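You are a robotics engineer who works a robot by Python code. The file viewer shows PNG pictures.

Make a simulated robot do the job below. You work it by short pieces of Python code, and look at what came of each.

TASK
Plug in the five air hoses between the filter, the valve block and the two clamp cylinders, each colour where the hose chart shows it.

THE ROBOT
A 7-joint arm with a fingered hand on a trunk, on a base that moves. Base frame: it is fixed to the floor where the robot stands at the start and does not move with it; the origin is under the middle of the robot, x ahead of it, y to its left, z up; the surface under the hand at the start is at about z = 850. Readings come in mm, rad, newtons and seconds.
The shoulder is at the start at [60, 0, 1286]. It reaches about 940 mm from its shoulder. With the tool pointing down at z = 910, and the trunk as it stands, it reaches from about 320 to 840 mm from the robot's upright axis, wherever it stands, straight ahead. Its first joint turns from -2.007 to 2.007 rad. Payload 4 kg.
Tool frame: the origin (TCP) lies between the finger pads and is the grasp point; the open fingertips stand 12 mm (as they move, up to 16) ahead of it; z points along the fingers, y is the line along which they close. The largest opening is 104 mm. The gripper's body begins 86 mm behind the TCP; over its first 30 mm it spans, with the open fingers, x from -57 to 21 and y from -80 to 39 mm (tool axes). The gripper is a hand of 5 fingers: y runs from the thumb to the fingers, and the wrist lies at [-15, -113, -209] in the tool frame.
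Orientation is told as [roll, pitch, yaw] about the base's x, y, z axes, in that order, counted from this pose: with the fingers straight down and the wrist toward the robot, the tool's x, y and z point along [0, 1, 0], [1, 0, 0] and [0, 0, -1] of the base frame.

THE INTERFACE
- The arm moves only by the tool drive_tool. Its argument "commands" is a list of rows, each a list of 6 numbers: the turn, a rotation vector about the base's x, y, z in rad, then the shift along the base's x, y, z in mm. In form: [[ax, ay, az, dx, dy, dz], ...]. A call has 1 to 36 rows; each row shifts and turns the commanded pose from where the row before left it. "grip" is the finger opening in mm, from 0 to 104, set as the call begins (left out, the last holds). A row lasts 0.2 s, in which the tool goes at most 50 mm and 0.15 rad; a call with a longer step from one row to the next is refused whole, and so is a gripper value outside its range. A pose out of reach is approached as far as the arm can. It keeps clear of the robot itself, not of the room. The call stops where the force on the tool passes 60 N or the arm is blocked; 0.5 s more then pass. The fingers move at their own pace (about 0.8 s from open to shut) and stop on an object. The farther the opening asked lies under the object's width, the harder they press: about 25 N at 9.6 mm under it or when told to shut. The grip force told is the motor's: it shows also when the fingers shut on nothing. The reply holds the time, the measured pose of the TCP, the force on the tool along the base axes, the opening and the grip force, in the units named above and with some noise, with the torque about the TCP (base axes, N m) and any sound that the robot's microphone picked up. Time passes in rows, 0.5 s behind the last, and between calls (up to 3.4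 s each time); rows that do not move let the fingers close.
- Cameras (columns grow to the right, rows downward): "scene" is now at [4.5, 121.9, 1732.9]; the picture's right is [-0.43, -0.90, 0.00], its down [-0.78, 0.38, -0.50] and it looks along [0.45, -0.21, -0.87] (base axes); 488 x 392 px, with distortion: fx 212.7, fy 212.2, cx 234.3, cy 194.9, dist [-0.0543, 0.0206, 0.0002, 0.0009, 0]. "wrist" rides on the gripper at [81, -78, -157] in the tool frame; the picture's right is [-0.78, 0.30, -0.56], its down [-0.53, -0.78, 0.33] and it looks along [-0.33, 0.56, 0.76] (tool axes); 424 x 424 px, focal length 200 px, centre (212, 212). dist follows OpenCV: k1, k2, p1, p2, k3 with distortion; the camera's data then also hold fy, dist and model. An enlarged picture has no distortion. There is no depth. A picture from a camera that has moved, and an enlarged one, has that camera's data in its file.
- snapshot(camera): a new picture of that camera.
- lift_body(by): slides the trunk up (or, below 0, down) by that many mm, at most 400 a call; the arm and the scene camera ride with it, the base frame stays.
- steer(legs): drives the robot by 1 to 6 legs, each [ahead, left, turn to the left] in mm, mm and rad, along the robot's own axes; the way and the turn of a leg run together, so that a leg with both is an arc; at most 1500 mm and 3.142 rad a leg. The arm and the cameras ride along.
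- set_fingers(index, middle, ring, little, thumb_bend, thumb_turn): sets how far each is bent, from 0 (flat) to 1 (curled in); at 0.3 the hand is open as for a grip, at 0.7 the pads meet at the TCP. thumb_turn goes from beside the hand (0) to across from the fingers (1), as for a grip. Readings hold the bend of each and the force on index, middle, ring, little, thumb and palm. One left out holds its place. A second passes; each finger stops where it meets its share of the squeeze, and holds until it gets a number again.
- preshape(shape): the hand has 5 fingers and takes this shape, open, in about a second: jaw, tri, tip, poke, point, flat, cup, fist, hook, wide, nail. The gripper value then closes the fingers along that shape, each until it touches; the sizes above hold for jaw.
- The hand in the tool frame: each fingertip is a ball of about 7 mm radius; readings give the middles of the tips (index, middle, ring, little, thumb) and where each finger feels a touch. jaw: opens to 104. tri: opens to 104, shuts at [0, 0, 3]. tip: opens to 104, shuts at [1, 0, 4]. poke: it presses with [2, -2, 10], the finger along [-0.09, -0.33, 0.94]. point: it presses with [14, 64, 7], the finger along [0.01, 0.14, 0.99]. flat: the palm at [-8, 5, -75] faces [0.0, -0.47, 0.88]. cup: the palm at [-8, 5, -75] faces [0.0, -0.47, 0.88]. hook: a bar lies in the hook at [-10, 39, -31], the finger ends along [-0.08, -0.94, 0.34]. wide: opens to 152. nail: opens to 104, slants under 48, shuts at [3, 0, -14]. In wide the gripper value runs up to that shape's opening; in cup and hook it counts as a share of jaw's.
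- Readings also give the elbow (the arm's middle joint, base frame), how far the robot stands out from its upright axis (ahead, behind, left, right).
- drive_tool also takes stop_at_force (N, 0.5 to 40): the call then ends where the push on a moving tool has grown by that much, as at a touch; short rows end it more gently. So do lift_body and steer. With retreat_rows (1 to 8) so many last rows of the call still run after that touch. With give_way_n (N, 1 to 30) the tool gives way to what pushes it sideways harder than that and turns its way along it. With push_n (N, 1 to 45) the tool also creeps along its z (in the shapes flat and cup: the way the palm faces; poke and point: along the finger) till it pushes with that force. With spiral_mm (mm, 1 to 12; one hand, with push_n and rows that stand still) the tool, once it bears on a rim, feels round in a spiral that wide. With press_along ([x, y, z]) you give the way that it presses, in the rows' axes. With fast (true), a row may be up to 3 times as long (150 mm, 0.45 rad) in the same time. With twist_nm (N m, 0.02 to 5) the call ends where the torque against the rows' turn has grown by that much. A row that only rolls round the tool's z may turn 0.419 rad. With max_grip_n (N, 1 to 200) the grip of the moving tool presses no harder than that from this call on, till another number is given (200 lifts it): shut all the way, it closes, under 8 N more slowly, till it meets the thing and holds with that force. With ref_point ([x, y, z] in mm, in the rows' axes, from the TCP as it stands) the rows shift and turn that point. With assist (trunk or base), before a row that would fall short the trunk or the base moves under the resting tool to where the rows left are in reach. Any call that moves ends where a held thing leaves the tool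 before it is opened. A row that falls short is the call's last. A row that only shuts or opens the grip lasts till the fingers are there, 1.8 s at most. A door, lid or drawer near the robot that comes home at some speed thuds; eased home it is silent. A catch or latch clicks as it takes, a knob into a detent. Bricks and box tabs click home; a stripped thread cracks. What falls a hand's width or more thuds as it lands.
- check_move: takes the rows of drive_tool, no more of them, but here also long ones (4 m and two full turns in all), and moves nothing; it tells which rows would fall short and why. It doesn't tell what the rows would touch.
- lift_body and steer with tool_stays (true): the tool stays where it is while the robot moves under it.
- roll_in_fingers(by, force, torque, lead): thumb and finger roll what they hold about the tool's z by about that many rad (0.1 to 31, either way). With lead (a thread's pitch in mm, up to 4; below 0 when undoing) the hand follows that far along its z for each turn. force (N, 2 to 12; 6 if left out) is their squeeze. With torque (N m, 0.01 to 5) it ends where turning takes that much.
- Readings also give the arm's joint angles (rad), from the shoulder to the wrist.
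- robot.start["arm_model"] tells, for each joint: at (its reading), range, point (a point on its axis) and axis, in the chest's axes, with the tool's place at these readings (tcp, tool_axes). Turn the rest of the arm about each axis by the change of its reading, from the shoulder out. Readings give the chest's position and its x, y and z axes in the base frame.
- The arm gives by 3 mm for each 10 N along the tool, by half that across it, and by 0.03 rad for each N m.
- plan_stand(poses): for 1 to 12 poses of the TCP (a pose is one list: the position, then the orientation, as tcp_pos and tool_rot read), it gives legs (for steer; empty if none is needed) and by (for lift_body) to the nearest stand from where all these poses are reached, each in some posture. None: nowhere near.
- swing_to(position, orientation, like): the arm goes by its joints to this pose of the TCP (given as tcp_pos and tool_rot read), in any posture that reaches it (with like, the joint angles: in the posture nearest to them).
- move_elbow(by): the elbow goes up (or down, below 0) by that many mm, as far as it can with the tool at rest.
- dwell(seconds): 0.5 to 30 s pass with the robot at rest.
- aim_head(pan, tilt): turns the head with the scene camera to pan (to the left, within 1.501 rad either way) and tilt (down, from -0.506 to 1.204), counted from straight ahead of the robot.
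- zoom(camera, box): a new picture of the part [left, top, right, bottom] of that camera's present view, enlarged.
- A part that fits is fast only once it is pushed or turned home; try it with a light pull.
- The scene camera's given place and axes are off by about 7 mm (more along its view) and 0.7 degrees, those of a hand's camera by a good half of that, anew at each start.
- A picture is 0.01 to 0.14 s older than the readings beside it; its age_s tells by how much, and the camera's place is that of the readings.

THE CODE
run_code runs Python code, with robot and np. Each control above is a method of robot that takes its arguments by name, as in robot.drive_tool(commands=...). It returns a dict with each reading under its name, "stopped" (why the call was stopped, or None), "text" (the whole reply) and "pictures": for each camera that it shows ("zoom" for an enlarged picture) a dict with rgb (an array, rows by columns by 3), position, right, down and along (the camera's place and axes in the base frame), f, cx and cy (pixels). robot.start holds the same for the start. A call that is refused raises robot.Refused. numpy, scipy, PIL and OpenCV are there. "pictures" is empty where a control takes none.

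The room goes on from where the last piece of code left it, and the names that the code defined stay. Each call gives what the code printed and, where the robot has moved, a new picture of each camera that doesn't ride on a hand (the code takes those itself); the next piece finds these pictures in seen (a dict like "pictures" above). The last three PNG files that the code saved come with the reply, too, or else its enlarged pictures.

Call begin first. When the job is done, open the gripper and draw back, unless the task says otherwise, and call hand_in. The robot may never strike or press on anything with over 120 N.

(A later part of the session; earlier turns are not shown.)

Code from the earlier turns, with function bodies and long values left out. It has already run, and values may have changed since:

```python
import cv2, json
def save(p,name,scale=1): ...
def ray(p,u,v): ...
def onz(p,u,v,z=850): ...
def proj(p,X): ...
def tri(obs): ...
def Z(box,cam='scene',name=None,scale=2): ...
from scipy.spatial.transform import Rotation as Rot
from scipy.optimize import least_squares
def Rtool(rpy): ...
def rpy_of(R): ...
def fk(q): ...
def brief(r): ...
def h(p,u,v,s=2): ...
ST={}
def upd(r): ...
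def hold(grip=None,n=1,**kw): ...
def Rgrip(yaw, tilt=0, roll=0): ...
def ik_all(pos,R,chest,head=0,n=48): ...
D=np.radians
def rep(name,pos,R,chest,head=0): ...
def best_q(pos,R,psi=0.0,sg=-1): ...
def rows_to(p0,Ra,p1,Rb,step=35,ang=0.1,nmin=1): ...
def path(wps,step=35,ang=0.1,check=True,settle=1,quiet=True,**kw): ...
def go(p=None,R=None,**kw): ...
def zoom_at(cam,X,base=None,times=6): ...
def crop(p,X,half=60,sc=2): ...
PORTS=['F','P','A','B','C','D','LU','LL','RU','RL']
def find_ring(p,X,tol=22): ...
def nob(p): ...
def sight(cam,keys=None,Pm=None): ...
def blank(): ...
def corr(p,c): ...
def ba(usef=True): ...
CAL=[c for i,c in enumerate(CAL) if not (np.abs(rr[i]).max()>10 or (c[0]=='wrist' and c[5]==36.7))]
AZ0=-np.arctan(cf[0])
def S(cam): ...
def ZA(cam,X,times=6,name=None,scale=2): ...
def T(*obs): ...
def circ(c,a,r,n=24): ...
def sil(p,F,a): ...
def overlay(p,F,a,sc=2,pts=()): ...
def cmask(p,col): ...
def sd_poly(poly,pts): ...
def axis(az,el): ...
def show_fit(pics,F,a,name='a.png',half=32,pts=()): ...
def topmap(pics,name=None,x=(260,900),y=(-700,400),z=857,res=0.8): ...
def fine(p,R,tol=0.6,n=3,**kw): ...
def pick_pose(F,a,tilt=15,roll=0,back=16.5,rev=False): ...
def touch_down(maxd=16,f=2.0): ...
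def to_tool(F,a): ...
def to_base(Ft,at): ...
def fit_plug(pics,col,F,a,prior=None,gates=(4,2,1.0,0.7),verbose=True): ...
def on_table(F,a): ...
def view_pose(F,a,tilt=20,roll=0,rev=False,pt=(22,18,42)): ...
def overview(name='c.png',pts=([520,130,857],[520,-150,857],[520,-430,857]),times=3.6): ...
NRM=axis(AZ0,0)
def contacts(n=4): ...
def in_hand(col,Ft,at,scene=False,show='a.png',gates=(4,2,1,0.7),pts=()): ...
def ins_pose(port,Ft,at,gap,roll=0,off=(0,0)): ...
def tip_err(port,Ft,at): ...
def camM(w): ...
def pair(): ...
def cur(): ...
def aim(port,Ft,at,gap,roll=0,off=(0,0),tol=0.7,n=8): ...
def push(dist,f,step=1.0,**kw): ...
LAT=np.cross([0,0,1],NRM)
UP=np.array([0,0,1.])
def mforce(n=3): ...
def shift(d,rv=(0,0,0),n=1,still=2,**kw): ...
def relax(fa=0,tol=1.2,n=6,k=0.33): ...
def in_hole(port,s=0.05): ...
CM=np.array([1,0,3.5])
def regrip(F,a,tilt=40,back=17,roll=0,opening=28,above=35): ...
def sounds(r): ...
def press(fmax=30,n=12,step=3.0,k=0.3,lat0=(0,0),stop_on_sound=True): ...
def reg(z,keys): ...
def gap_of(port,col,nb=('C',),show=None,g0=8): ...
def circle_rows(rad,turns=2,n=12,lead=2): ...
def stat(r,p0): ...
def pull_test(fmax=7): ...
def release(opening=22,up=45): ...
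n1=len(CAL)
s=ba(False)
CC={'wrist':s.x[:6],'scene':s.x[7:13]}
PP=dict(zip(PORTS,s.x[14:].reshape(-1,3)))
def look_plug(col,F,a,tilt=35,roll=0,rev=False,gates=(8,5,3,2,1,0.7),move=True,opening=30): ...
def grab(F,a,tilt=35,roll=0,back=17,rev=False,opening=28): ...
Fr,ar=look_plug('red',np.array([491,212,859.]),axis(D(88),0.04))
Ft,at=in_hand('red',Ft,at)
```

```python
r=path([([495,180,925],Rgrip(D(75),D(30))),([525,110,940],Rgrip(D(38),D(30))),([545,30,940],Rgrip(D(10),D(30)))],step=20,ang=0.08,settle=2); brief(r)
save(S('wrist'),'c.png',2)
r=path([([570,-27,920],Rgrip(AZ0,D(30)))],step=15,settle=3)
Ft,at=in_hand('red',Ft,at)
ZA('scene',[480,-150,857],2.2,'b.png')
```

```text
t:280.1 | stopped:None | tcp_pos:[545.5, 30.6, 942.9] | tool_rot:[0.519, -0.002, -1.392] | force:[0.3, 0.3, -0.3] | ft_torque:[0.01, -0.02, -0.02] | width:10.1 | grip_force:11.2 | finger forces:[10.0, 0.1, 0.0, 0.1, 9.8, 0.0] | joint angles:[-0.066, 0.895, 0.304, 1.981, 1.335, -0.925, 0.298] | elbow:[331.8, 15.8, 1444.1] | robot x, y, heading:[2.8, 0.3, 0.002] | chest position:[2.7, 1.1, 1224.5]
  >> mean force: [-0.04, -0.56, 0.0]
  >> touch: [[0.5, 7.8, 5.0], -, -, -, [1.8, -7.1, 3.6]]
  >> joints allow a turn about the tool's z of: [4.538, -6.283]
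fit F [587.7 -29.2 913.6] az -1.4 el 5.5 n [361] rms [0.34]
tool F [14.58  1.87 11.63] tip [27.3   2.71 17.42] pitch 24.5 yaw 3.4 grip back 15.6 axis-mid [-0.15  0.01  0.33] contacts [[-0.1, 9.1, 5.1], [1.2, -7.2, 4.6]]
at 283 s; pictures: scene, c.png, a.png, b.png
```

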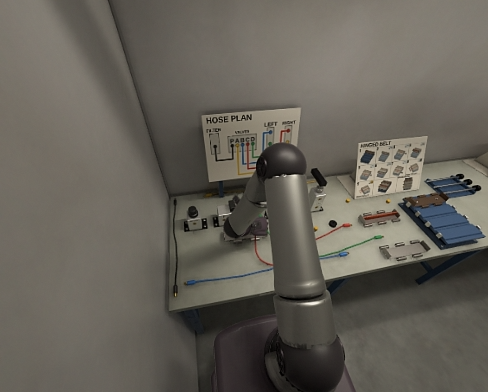

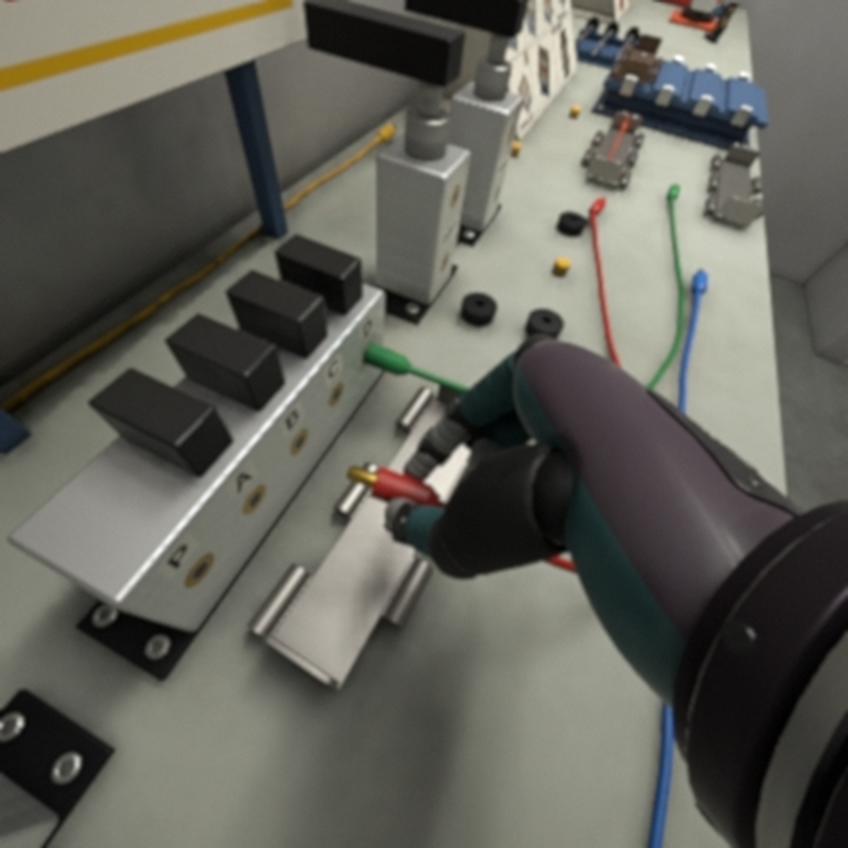

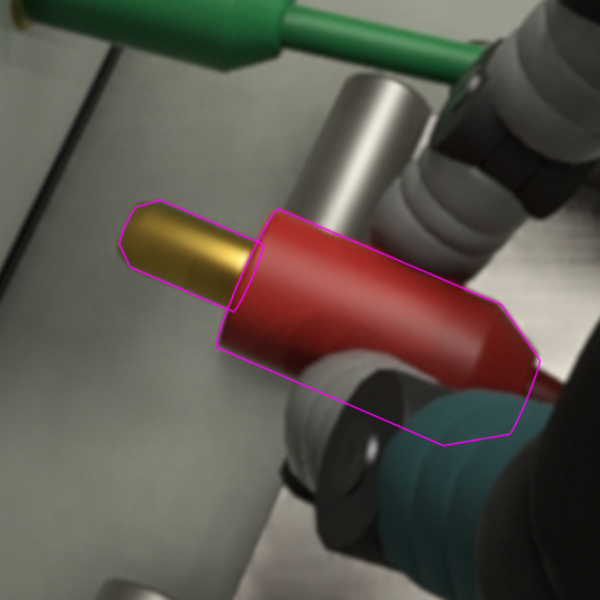

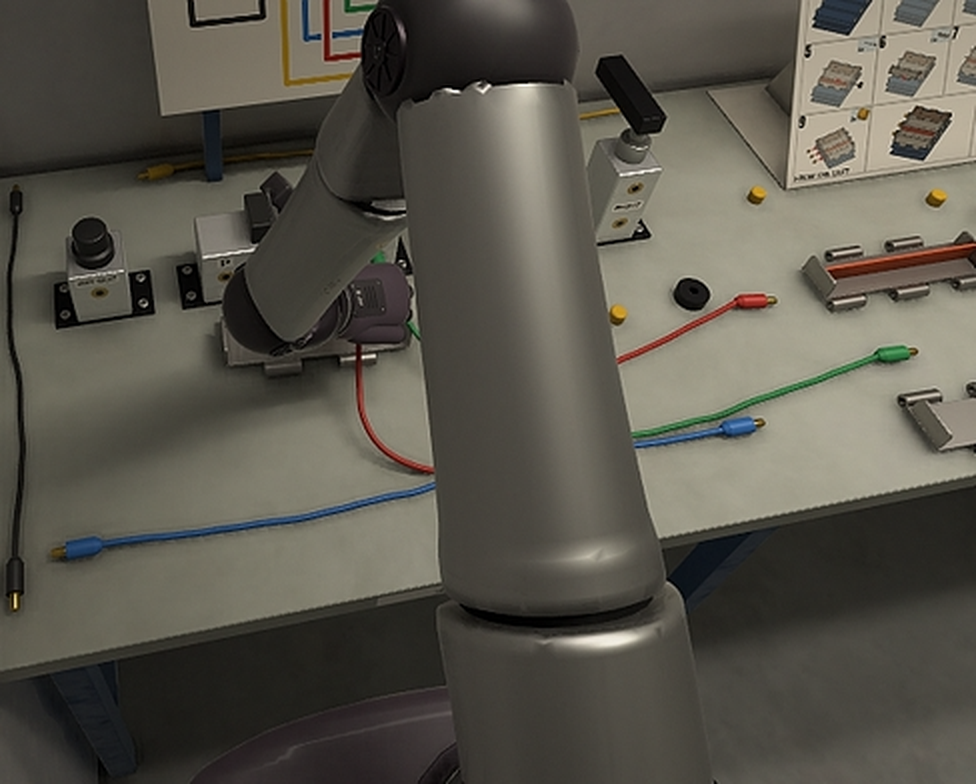

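```python
RRING=9.0
def ring_center_bias(z,X):
    pts=np.array([proj(z,X+RRING*(LAT*np.cos(t)+UP*np.sin(t))) for t in np.linspace(0,2*np.pi,24,endpoint=False)],np.float32)
    return np.array(cv2.fitEllipse(pts)[0])
def locate(keys,verbose=True):
    base=S('wrist'); obs=[]
    for k in keys:
        z=zoom_at('wrist',PP[k],base,4.5)
        if z is None: continue
        z=corr(z,CC['wrist']); b=find_ring(z,PP[k],9)
        if b: obs.append((k,z,np.array(b[1:3])))
    if not obs: print('no rings'); return np.zeros(3)
    tcp=cur()[0]
    def res(x):
        o=[]; Rr=Rot.from_rotvec(x[3:]).as_matrix()
        for k,z,uv in obs:
            q=dict(z); q['position']=tcp+Rr@(z['position']-tcp)+x[:3]
            for n in('right','down','along'): q[n]=Rr@z[n]
            d=(PP[k]-q['position'])@q['along']; o+=list((ring_center_bias(q,PP[k])-uv)*d/q['f']/0.2)
        return np.r_[o,x[:3]/1.5,x[3:]/0.003]
    s=least_squares(res,np.zeros(6),jac=lambda x:np.array([(res(x+d)-res(x-d))/(2*np.abs(d).sum()) for d in np.diag([.2]*3+[.001]*3)]).T,x_scale=[1]*3+[.003]*3,max_nfev=8)
    if verbose: print('located',[o[0] for o in obs],s.x[:3],np.round(s.x[3:]*1000,1),'res',np.round(np.abs(s.fun[:-6]).max()*0.2,2))
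    return s.x[:3]
def terr(port,Ft,at,keys):
    dl=locate(keys); e=tip_err(port,Ft,at)+[dl@NRM,dl@LAT,dl[2]]; return e
def aim2(port,Ft,at,gap,keys,roll=0,tol=0.8,n=5):
    p,R=ins_pose(port,Ft,at,gap,roll); go(p,R,step=8,settle=2)
    for i in range(n):
        e=terr(port,Ft,at,keys)-[-gap,0,0]; print('  err',e)
        if np.hypot(e[1],e[2])<tol and abs(e[0])<2: break
        shift(-0.8*(NRM*e[0]+LAT*e[1]+UP*e[2]))
    return e
p,R=ins_pose('C',Ft,at,16); go(p,R,step=10,settle=2)
Ft,at=in_hand('red',Ft,at)
aim2('C',Ft,at,7,['C','B','A','P'])
Ft2,at2=in_hand('red',Ft,at,pts=[PP['C']])
save(S('wrist'),'b.png',2)
```

```text
fit F [599.9 -25.6 902.7] az 5.0 el 1.0 n [353] rms [0.32]
tool F [14.89  0.77 11.67] tip [27.72  0.91 17.27] pitch 23.6 yaw 0.6 grip back 15.4 axis-mid [-0.23 -0.06  0.54] contacts [[1.0, 8.0, 5.8], [1.0, -6.7, 4.1]]
no rings
  err [ 1.34 -0.32 -0.18]
fit F [609.9 -26.5 900.4] az 3.1 el -0.3 n [334] rms [0.29]
tool F [14.68  0.56 11.72] tip [27.49  0.54 17.36] pitch 23.7 yaw -0.1 grip back 15.2 axis-mid [-0.39 -0.16  0.87] contacts [[1.5, 8.1, 5.2], [0.8, -6.6, 4.2]]
at 287 s; pictures: scene, a.png, b.png
```

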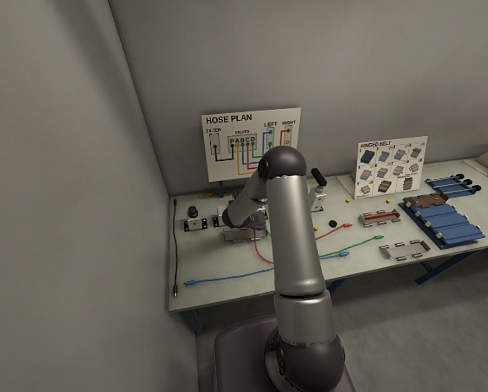

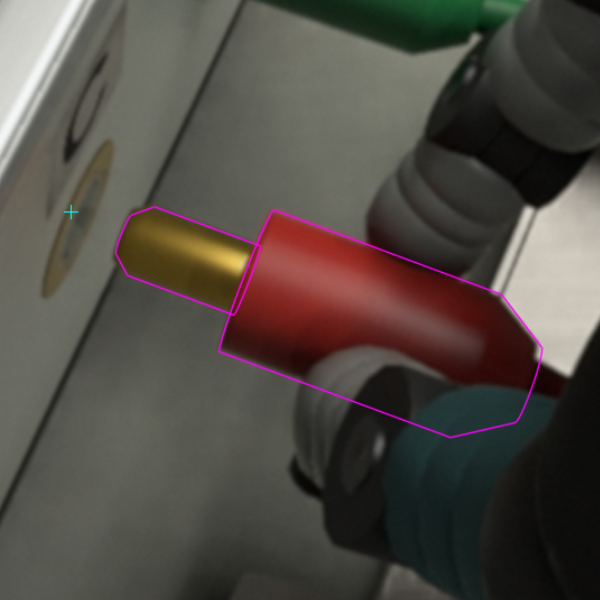

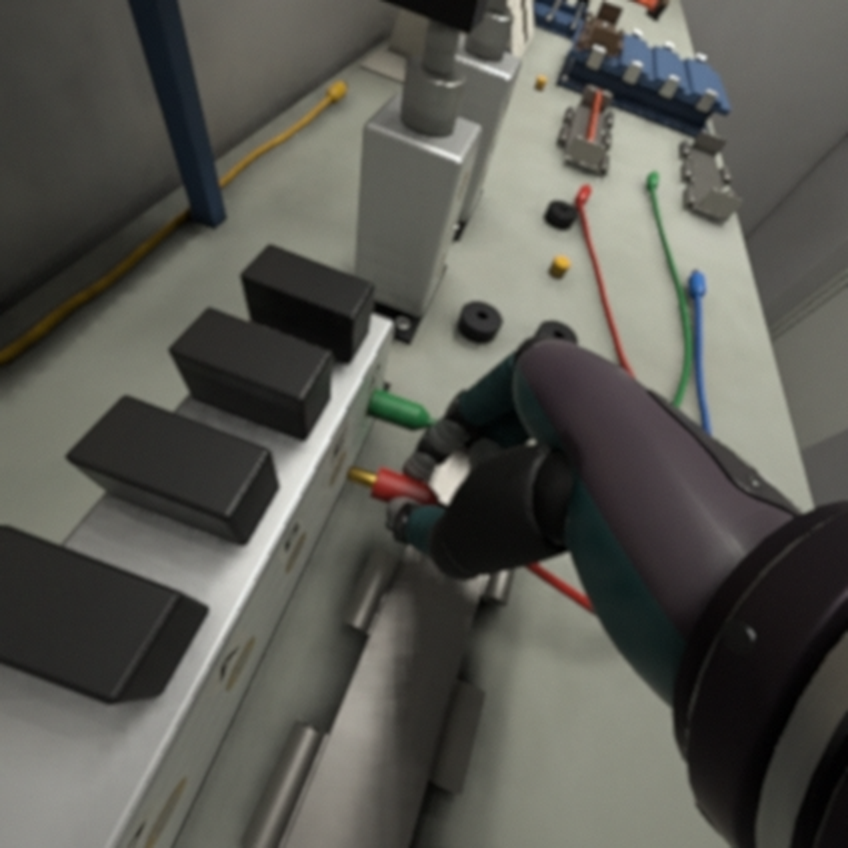

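```python
def find_ring(p,X,tol=22):
    im=p['rgb'].astype(float); im=cv2.GaussianBlur(im,(0,0),0.8)
    sat=(im[...,0]-im[...,2])/(im[...,0]+im[...,2]+10)
    uv=proj(p,X); dist=(np.array(X)-p['position'])@p['along']; s=p['f']/dist
    pts=np.array([proj(p,X+9*(LAT*np.cos(t)+UP*np.sin(t))) for t in np.linspace(0,2*np.pi,24,endpoint=False)],np.float32); _,ab,_=cv2.fitEllipse(pts); ea=max(ab); eb=min(ab)
    best=None
    for th in (0.25,0.19,0.15,0.12):
        m=((sat>th)&(im[...,0]>im[...,1]*1.02)&(im[...,1]>im[...,0]*0.62)).astype(np.uint8)
        m=cv2.morphologyEx(m,cv2.MORPH_CLOSE,np.ones((5,5),np.uint8))
        cs,hi=cv2.findContours(m,cv2.RETR_EXTERNAL,cv2.CHAIN_APPROX_NONE)
        for i,c in enumerate(cs):
            if len(c)<25 or c.min()<1 or c[:,0,0].max()>m.shape[1]-2 or c[:,0,1].max()>m.shape[0]-2: continue
            hull=cv2.convexHull(c); A=cv2.contourArea(hull)
            if A<30: continue
            (u,v),(a,b),an=cv2.fitEllipse(c)
            if abs(A/(np.pi*a*b/4+1e-6)-1)>0.07 or cv2.contourArea(c)/A<0.88: continue
            if not (0.88<max(a,b)/ea<1.14 and abs(min(a,b)-eb)<0.25*eb+3): continue
            e=np.hypot(u-uv[0],v-uv[1])/s
            if e<tol and (best is None or e<best[0]): best=(e,u,v,max(a,b)/ea)
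        if best: return best
    return best
Ft,at=Ft2,at2
aim2('C',Ft,at,6,['C','B','A','P'])
def wig(f,rad,turns=2):
    r=upd(robot.drive_tool(commands=circle_rows(rad,turns)+[[0]*6]*2,push_n=f,press_along=[float(x) for x in NRM])); return r
def look_in(port,name='a.png'):
    z=ZA('wrist',PP[port]-NRM*10,4); show_fit([z],PP[port]-NRM*GAP[0],NRM,name,pts=[PP[port]])
GAP=[0]
def st2(r,port,Ft,at):
    f=np.array(r.get('mean force',r['force'])); t=r.get('touch') or [None]*5; e=tip_err(port,Ft,at); GAP[0]=max(0,14-e[0])
    print('F %.1f %.1f %.1f'%(f@NRM,f@LAT,f[2]),'T',r['ft_torque'],'tip',e,'g',r['grip_force'],t[0],t[4],sounds(r))
r=push(12,3.5); st2(r,'C',Ft,at); look_in('C')
```

```text
located ['A'] [0.91 0.41 0.17] [ 0.1 -0.  -0.3] res 0.02
  err [ 0.99 -0.67  0.17]
push 12 stop [-1.4, -0.2, 0.0] [0.03, -0.02, -0.02] w 9.2 19.1 [[-0.5, 7.1, 4.3], None, None, None, [-0.5, -7.7, 4.3]] []
F -1.4 -0.1 0.0 T [0.03, -0.02, -0.02] tip [3.56 0.06 1.33] g 19.1 [-0.5, 7.1, 4.3] [-0.5, -7.7, 4.3] ["stopped in row 12: the force on the tool changed by as much as was asked; the commanded pose now lies on the row's line, as far along as the tool got"]
at 291 s; pictures: scene, a.png
```

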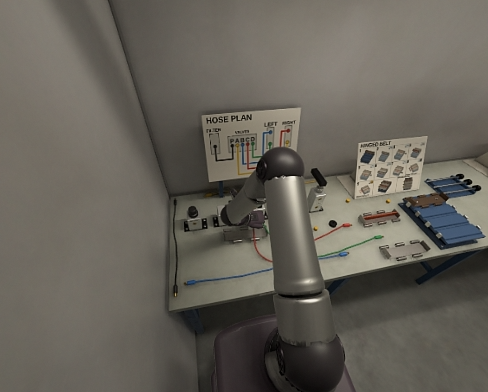

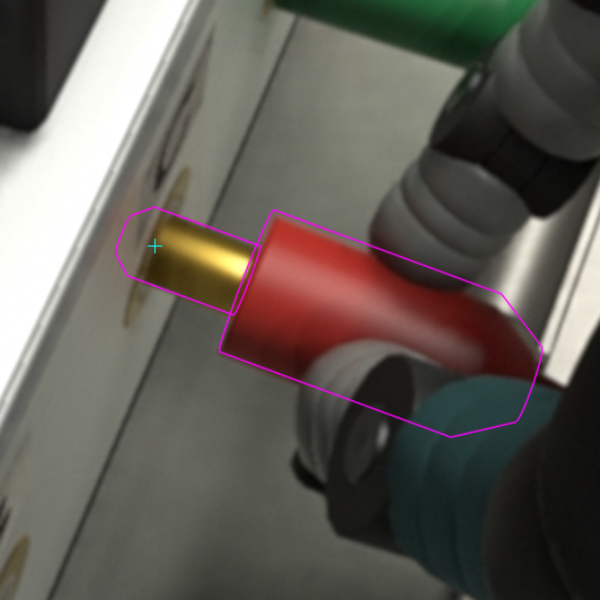

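```python
r=wig(10,2.0); st2(r,'C',Ft,at); look_in('C'); print(r['width'],r['fingertips'])
```

```text
F -10.1 1.8 3.9 T [0.06, 0.08, -0.02] tip [24.49  0.55  2.23] g 4.8 [3.1, 5.5, 9.3] None []
2.0 [[1.6, 6.2, 3.3], [-8.6, -4.1, -50.0], [-25.1, -6.9, -58.1], [-36.7, -8.2, -64.6], [0.0, -6.2, 1.7]]
at 297 s; pictures: scene, a.png
```

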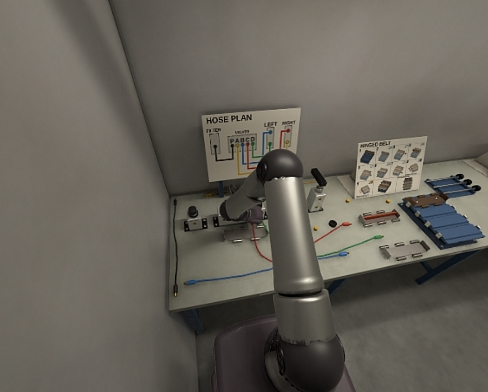

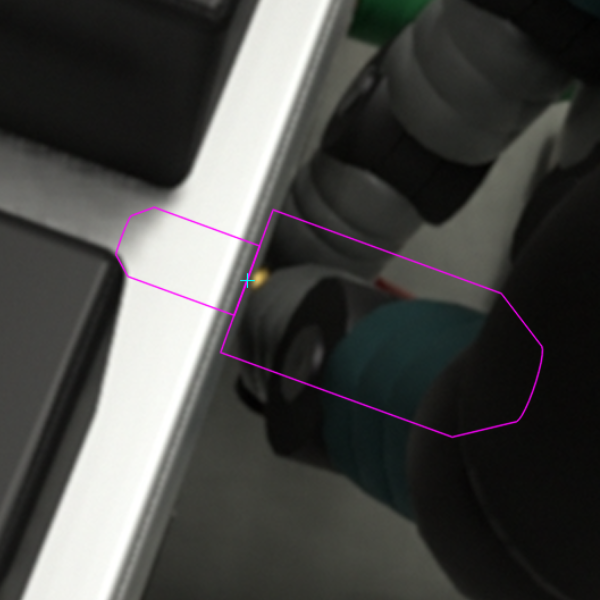

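```python
shift(-NRM*7+UP*4,n=2); r=shift(-NRM*10+UP*25,n=4); brief(r)
go([575,-40,950],Rgrip(AZ0,D(38)),grip=28,settle=3)
z1=ZA('wrist',PP['C']-NRM*25,3,'a.png')
ZA('scene',[560,-30,880],4,'b.png')
```

```text
t:300.3 | stopped:None | tcp_pos:[610.2, -26.0, 935.4] | tool_rot:[0.414, -0.006, -1.539] | force:[-0.1, -0.1, -0.6] | ft_torque:[0.03, 0.02, 0.01] | width:0.0 | grip_force:25.3 | finger forces:[0.0, 0.0, 0.0, 0.1, 0.0, 0.0] | joint angles:[0.038, 0.981, 0.298, 1.684, 1.609, -0.918, -0.089] | elbow:[347.3, -10.8, 1420.4] | robot x, y, heading:[2.8, 0.3, 0.002] | chest position:[2.6, 0.1, 1224.0]
  >> mean force: [-0.14, 0.43, -0.02]
  >> joints allow a turn about the tool's z of: [4.363, -6.283]
at 302 s; pictures: scene, a.png, b.png
```

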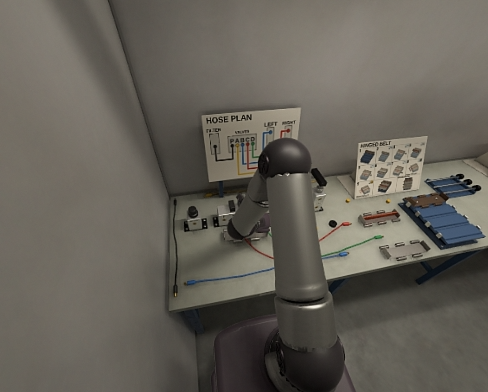

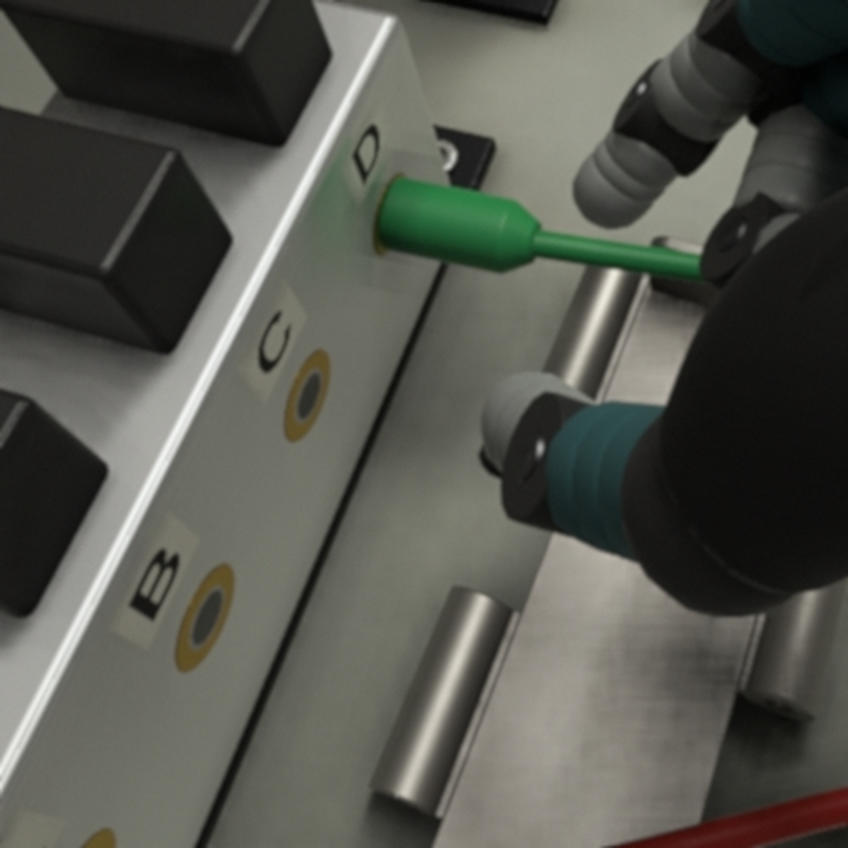

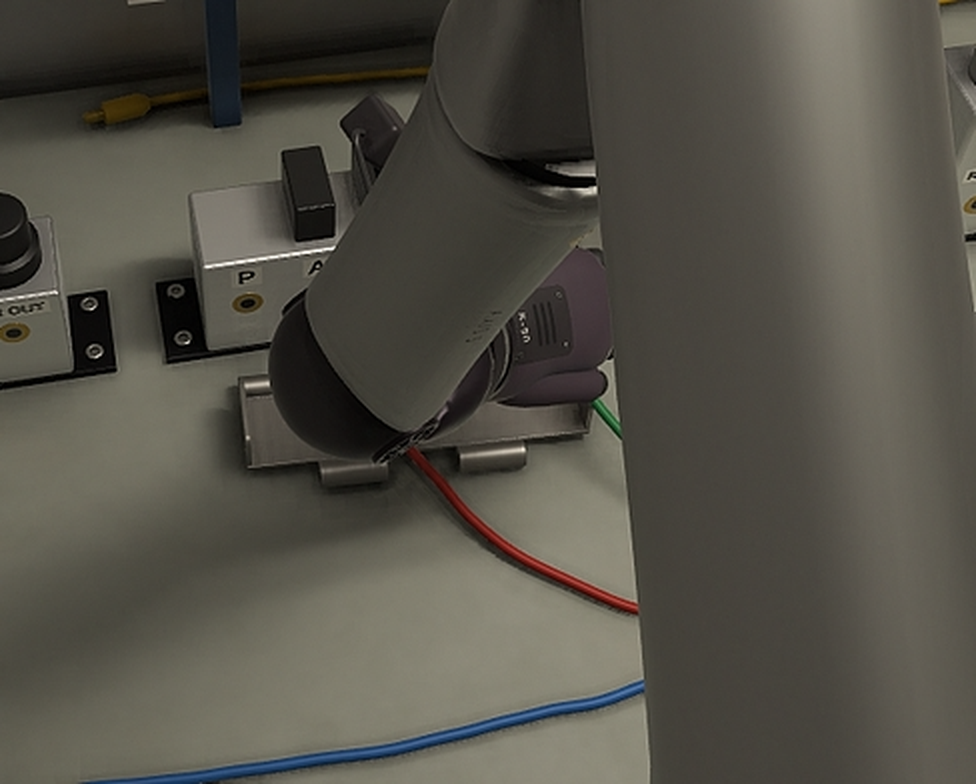

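```python
go([555,-10,960],Rgrip(D(50),D(20)),settle=3)
save(S('wrist'),'a.png',2)
zs=ZA('scene',[590,60,865],5,'b.png')
```

```text
at 304 s; pictures: scene, a.png, b.png
```

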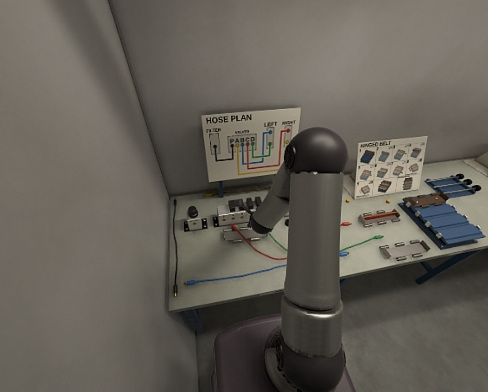

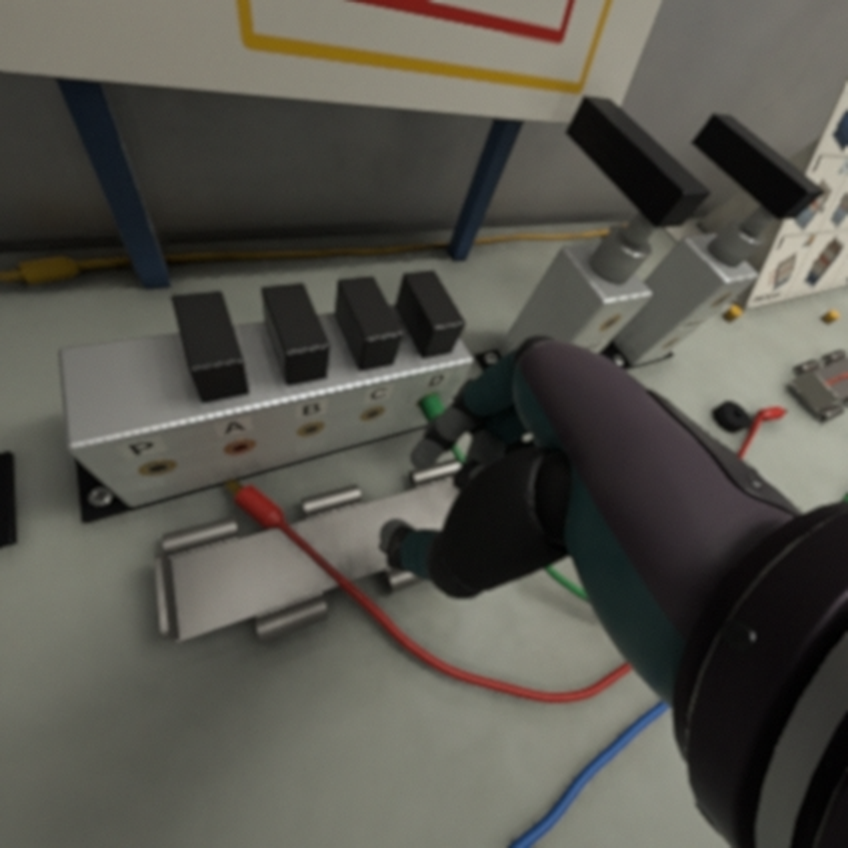

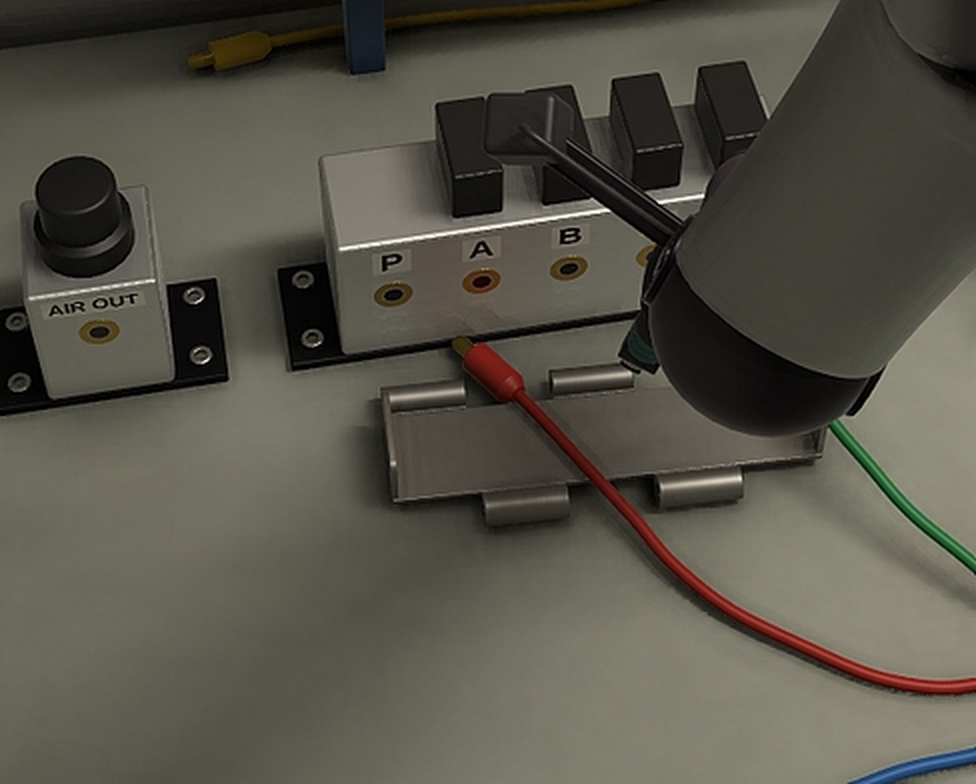

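```python
F0=onz(zs,475/2,355/2,860); R0_=onz(zs,520/2,395/2,860); a0=(F0-R0_)/np.linalg.norm(F0-R0_); print(F0,a0)
zw=ZA('wrist',F0-a0*10,3)
Fr,ar=fit_plug([zw,zs],'red',F0,a0,gates=(6,4,2,1,0.7)); show_fit([zw,zs],Fr,ar,half=60)
topmap([zw],'b.png',x=(520,650),y=(-20,130),z=858,res=0.2)
```

```text
[613.38  63.32 860.  ] [0.82 0.57 0.  ]
fit F [613.4  63.3 858.9] az 32.3 el -4.3 n [254, 88] rms [0.28, 0.39]
at 304 s; pictures: a.png, b.png
```

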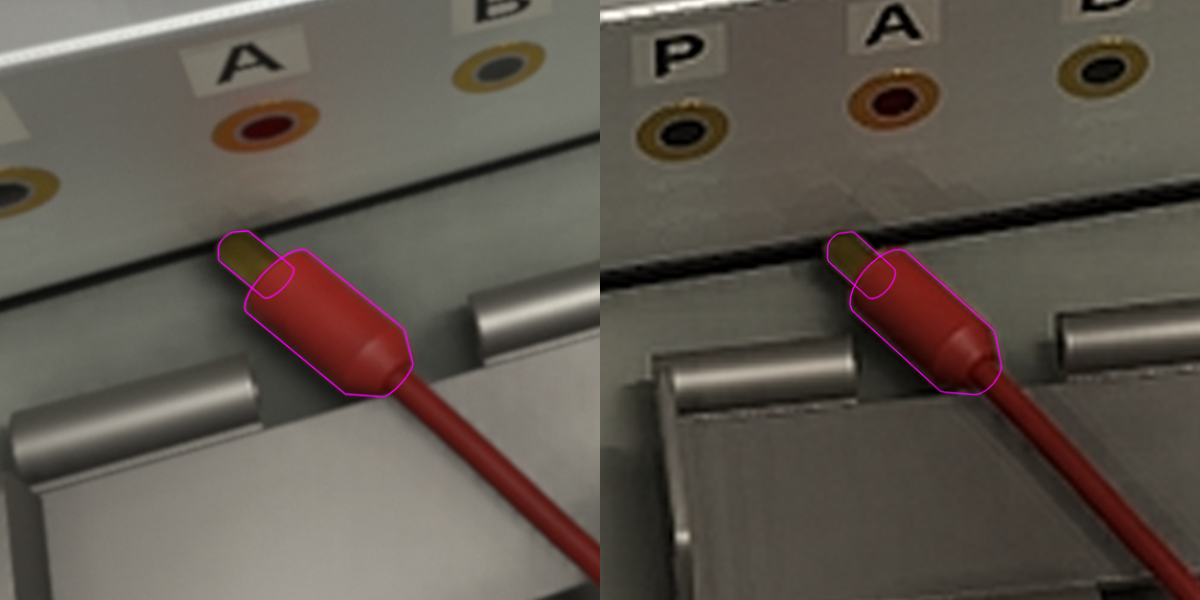

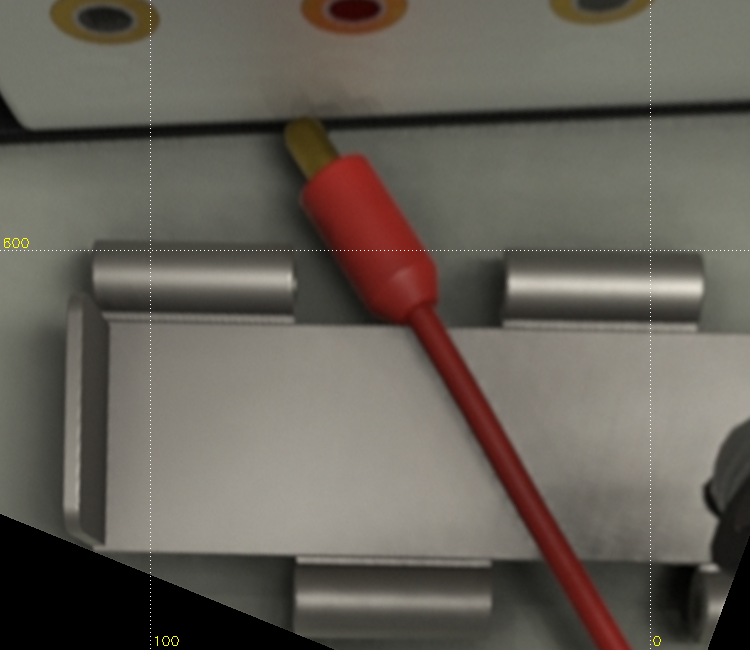

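```python
zw2=ZA('wrist',[545,20,860],2.2)
def hose_height(pA,pB,col,x,yr):
    out=[]
    mA=cmask(pA,col).astype(np.float32); mB=cmask(pB,col).astype(np.float32)
    ys=np.arange(yr[0],yr[1],0.25)
    for z in np.arange(850,885,1.0):
        c=[]
        for p,m in((pA,mA),(pB,mB)):
            uv=np.array([proj(p,[x,y,z]) for y in ys],np.float32); v=cv2.remap(m,uv[:,:1].copy(),uv[:,1:].copy(),cv2.INTER_LINEAR)[:,0]
            c.append((v*ys).sum()/max(v.sum(),1e-6))
        out.append((abs(c[0]-c[1]),z,c[0]))
    return np.round(min(out),1)
for x in (578,560,540,520,500,480): print(x,hose_height(zw2,zs,'red',x,(-60,70)))
a_=topmap([zw2],None,x=(500,640),y=(-30,130),z=853,res=0.3); b_=topmap([zs],None,x=(500,640),y=(-30,130),z=853,res=0.3)
save(np.hstack([a_,b_]),'a.png')
save(zw2,'b.png',2)
```

```text
578 [  0.  863.   41.6]
560 [  0.1 862.   31.1]
540 [  0.  861.   19.3]
520 [  0.1 859.    7.3]
500 [  0.  858.   -3.2]
480 [  0.1 856.  -16.8]
at 304 s; pictures: a.png, b.png
```

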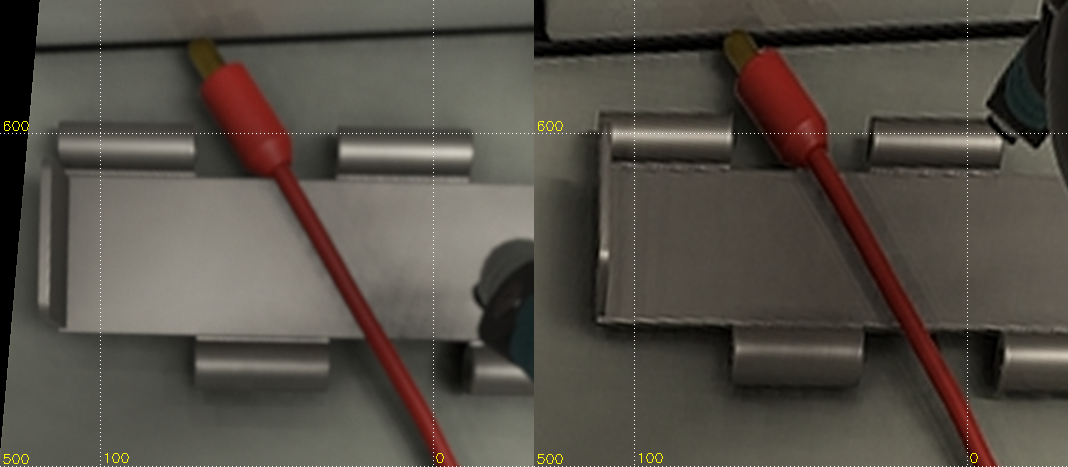

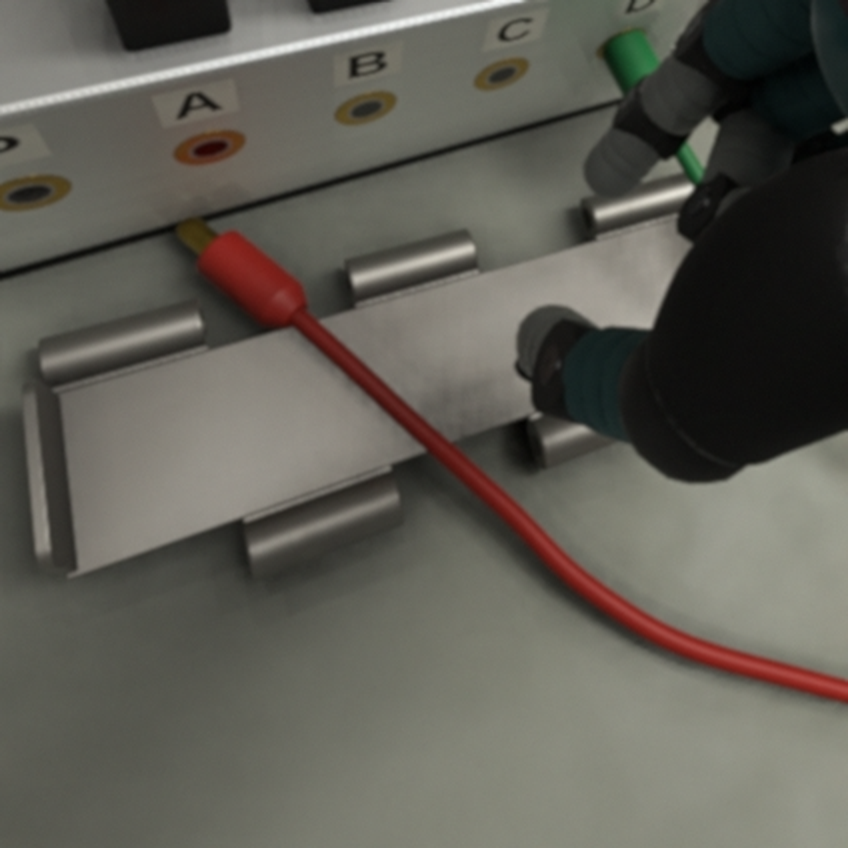

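```python
H=np.array([501,-2.7,858.]); R=Rgrip(D(30),D(8),D(3))
p=H-R@CM; p[2]=862
go(p+[0,0,45],R,grip=18); fine(p+[0,0,10],R,tol=1.0)
r=upd(robot.drive_tool(commands=[[0,0,0,0,0,-1.5]]*11,stop_at_force=3.0)); print('touch z',r['tcp_pos'],r.get('touch'),bool(r['stopped']))
ZA('wrist',H,4,'a.png')
r=hold(0,4,max_grip_n=12,push_n=4,press_along=[0,0,-1]); print('closed',r['tcp_pos'],r['width'],r['grip_force'],r.get('touch'))
p,R=cur(); r=go(p+[-4,-2,22],R,step=5,settle=2); print(r['width'],r['grip_force'],r.get('touch'))
save(S('wrist'),'b.png',2)
```

```text
touch z [498.4, -4.6, 862.6] None True
closed [498.8, -5.1, 862.6] 0.1 11.6 [[-1.5, 12.3, 12.8], None, None, None, None]
off by 4.8 0.002
t:314.4 | stopped:None | tcp_pos:[496.4, -7.3, 882.3] | tool_rot:[0.138, 0.05, -1.054] | force:[0.0, 0.4, 0.8] | ft_torque:[0.01, 0.0, 0.01] | width:0.1 | grip_force:5.2 | finger forces:[0.1, 0.0, 0.1, 0.1, 0.0, 0.1] | joint angles:[-0.232, 0.922, -0.066, 2.014, 1.346, -0.483, -0.091] | elbow:[330.2, 64.2, 1436.0] | robot x, y, heading:[2.8, 0.3, 0.002] | chest position:[2.3, 1.2, 1224.7]
  >> mean force: [-0.3, 0.2, 0.36]
  >> joints allow a turn about the tool's z of: [5.061, -6.283]
0.1 5.2 None
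at 315 s; pictures: scene, a.png, b.png
```

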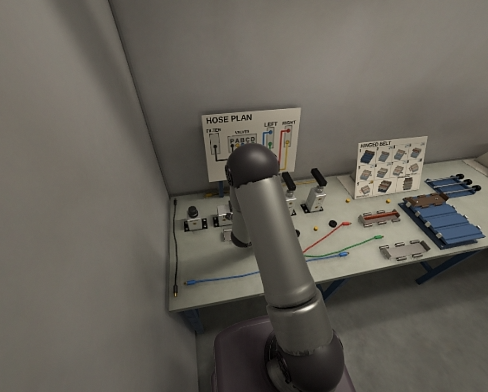

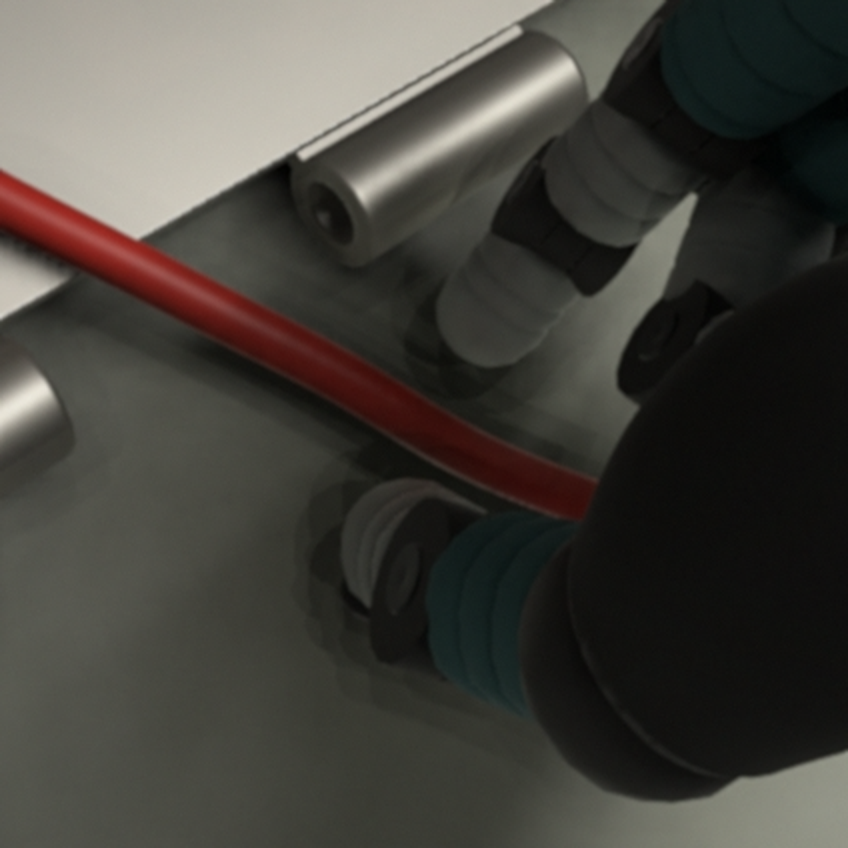

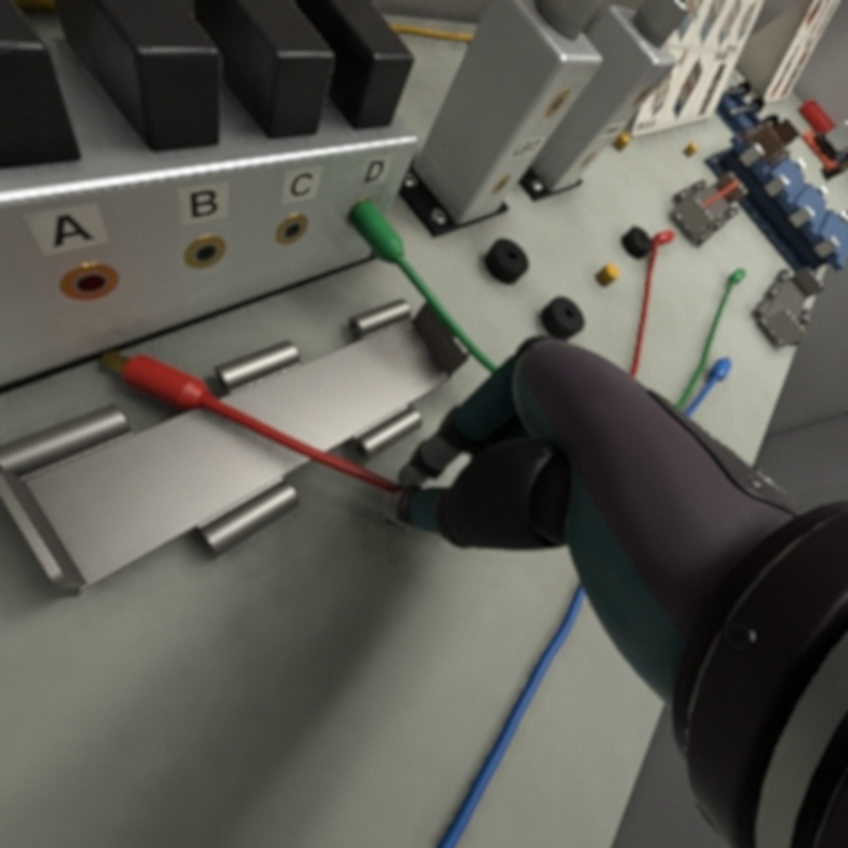

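```python
p,R=cur()
ZA('wrist',p,3,'a.png')
go(p+[0,0,15],R,step=5,settle=2)
ZA('wrist',p,3,'b.png')
```

```text
at 316 s; pictures: scene, a.png, b.png
```

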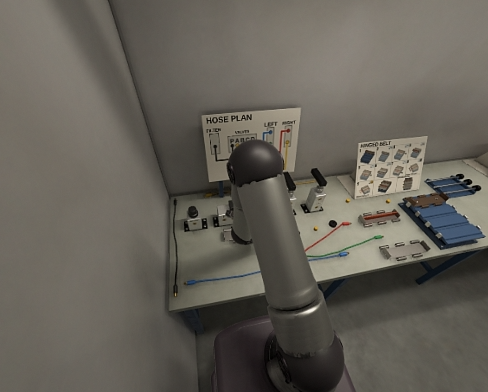

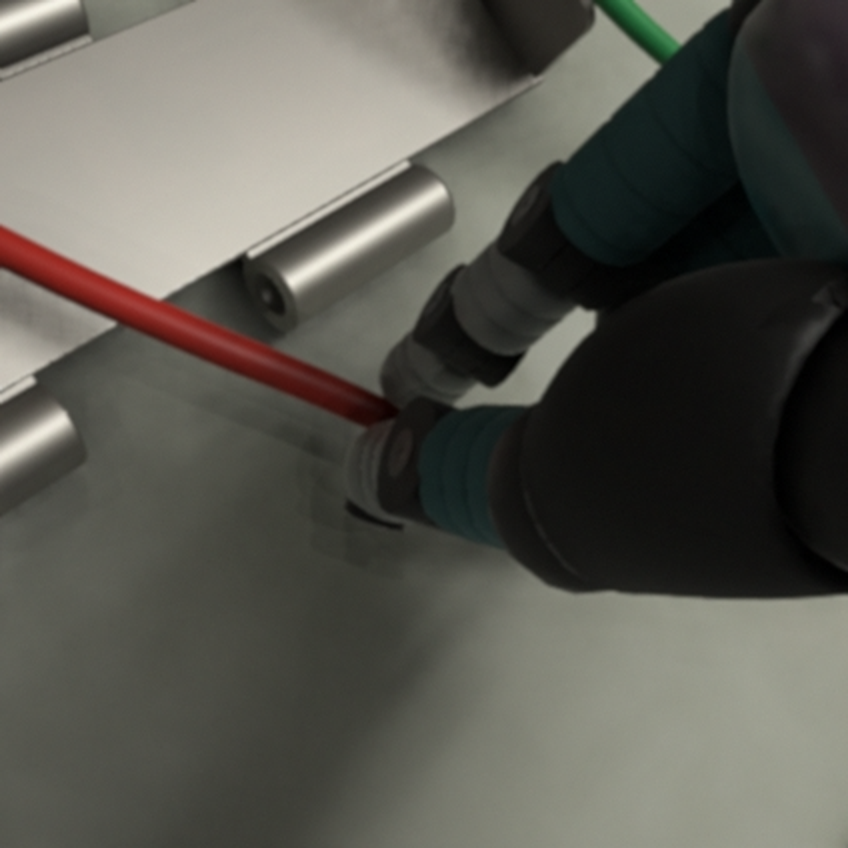

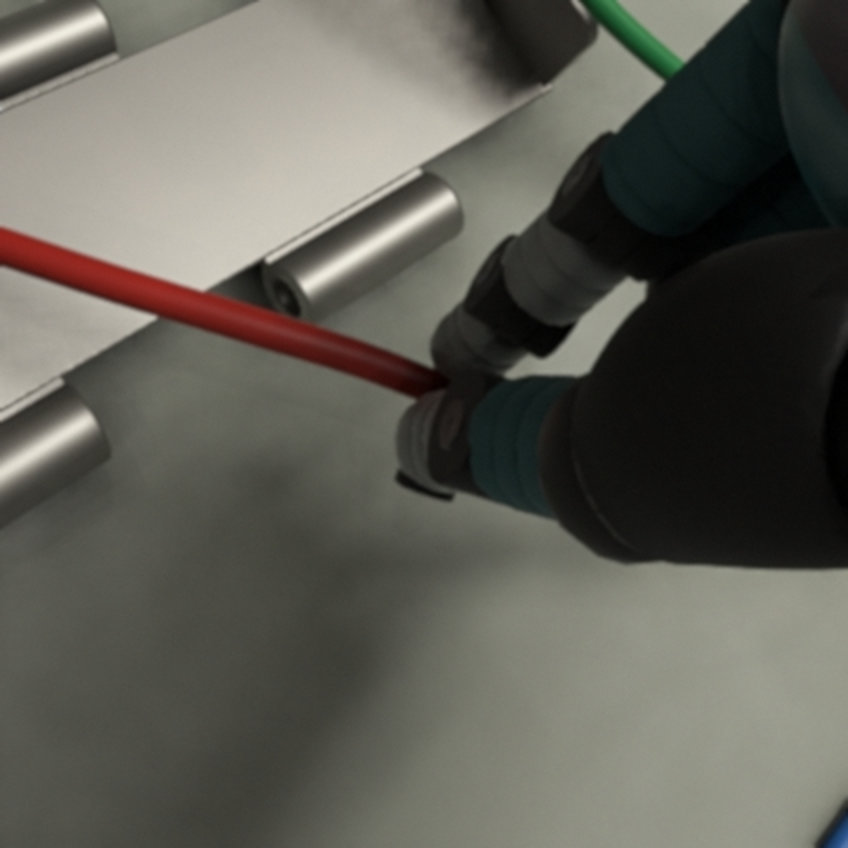

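```python
r=go([480,-10,950],Rgrip(D(35),D(18),D(3)),step=8,ang=0.05,settle=2); print(r['width'],r['grip_force'],r.get('touch'))
save(S('wrist'),'a.png',2)
```

```text
0.1 5.3 None
at 318 s; pictures: scene, a.png
```

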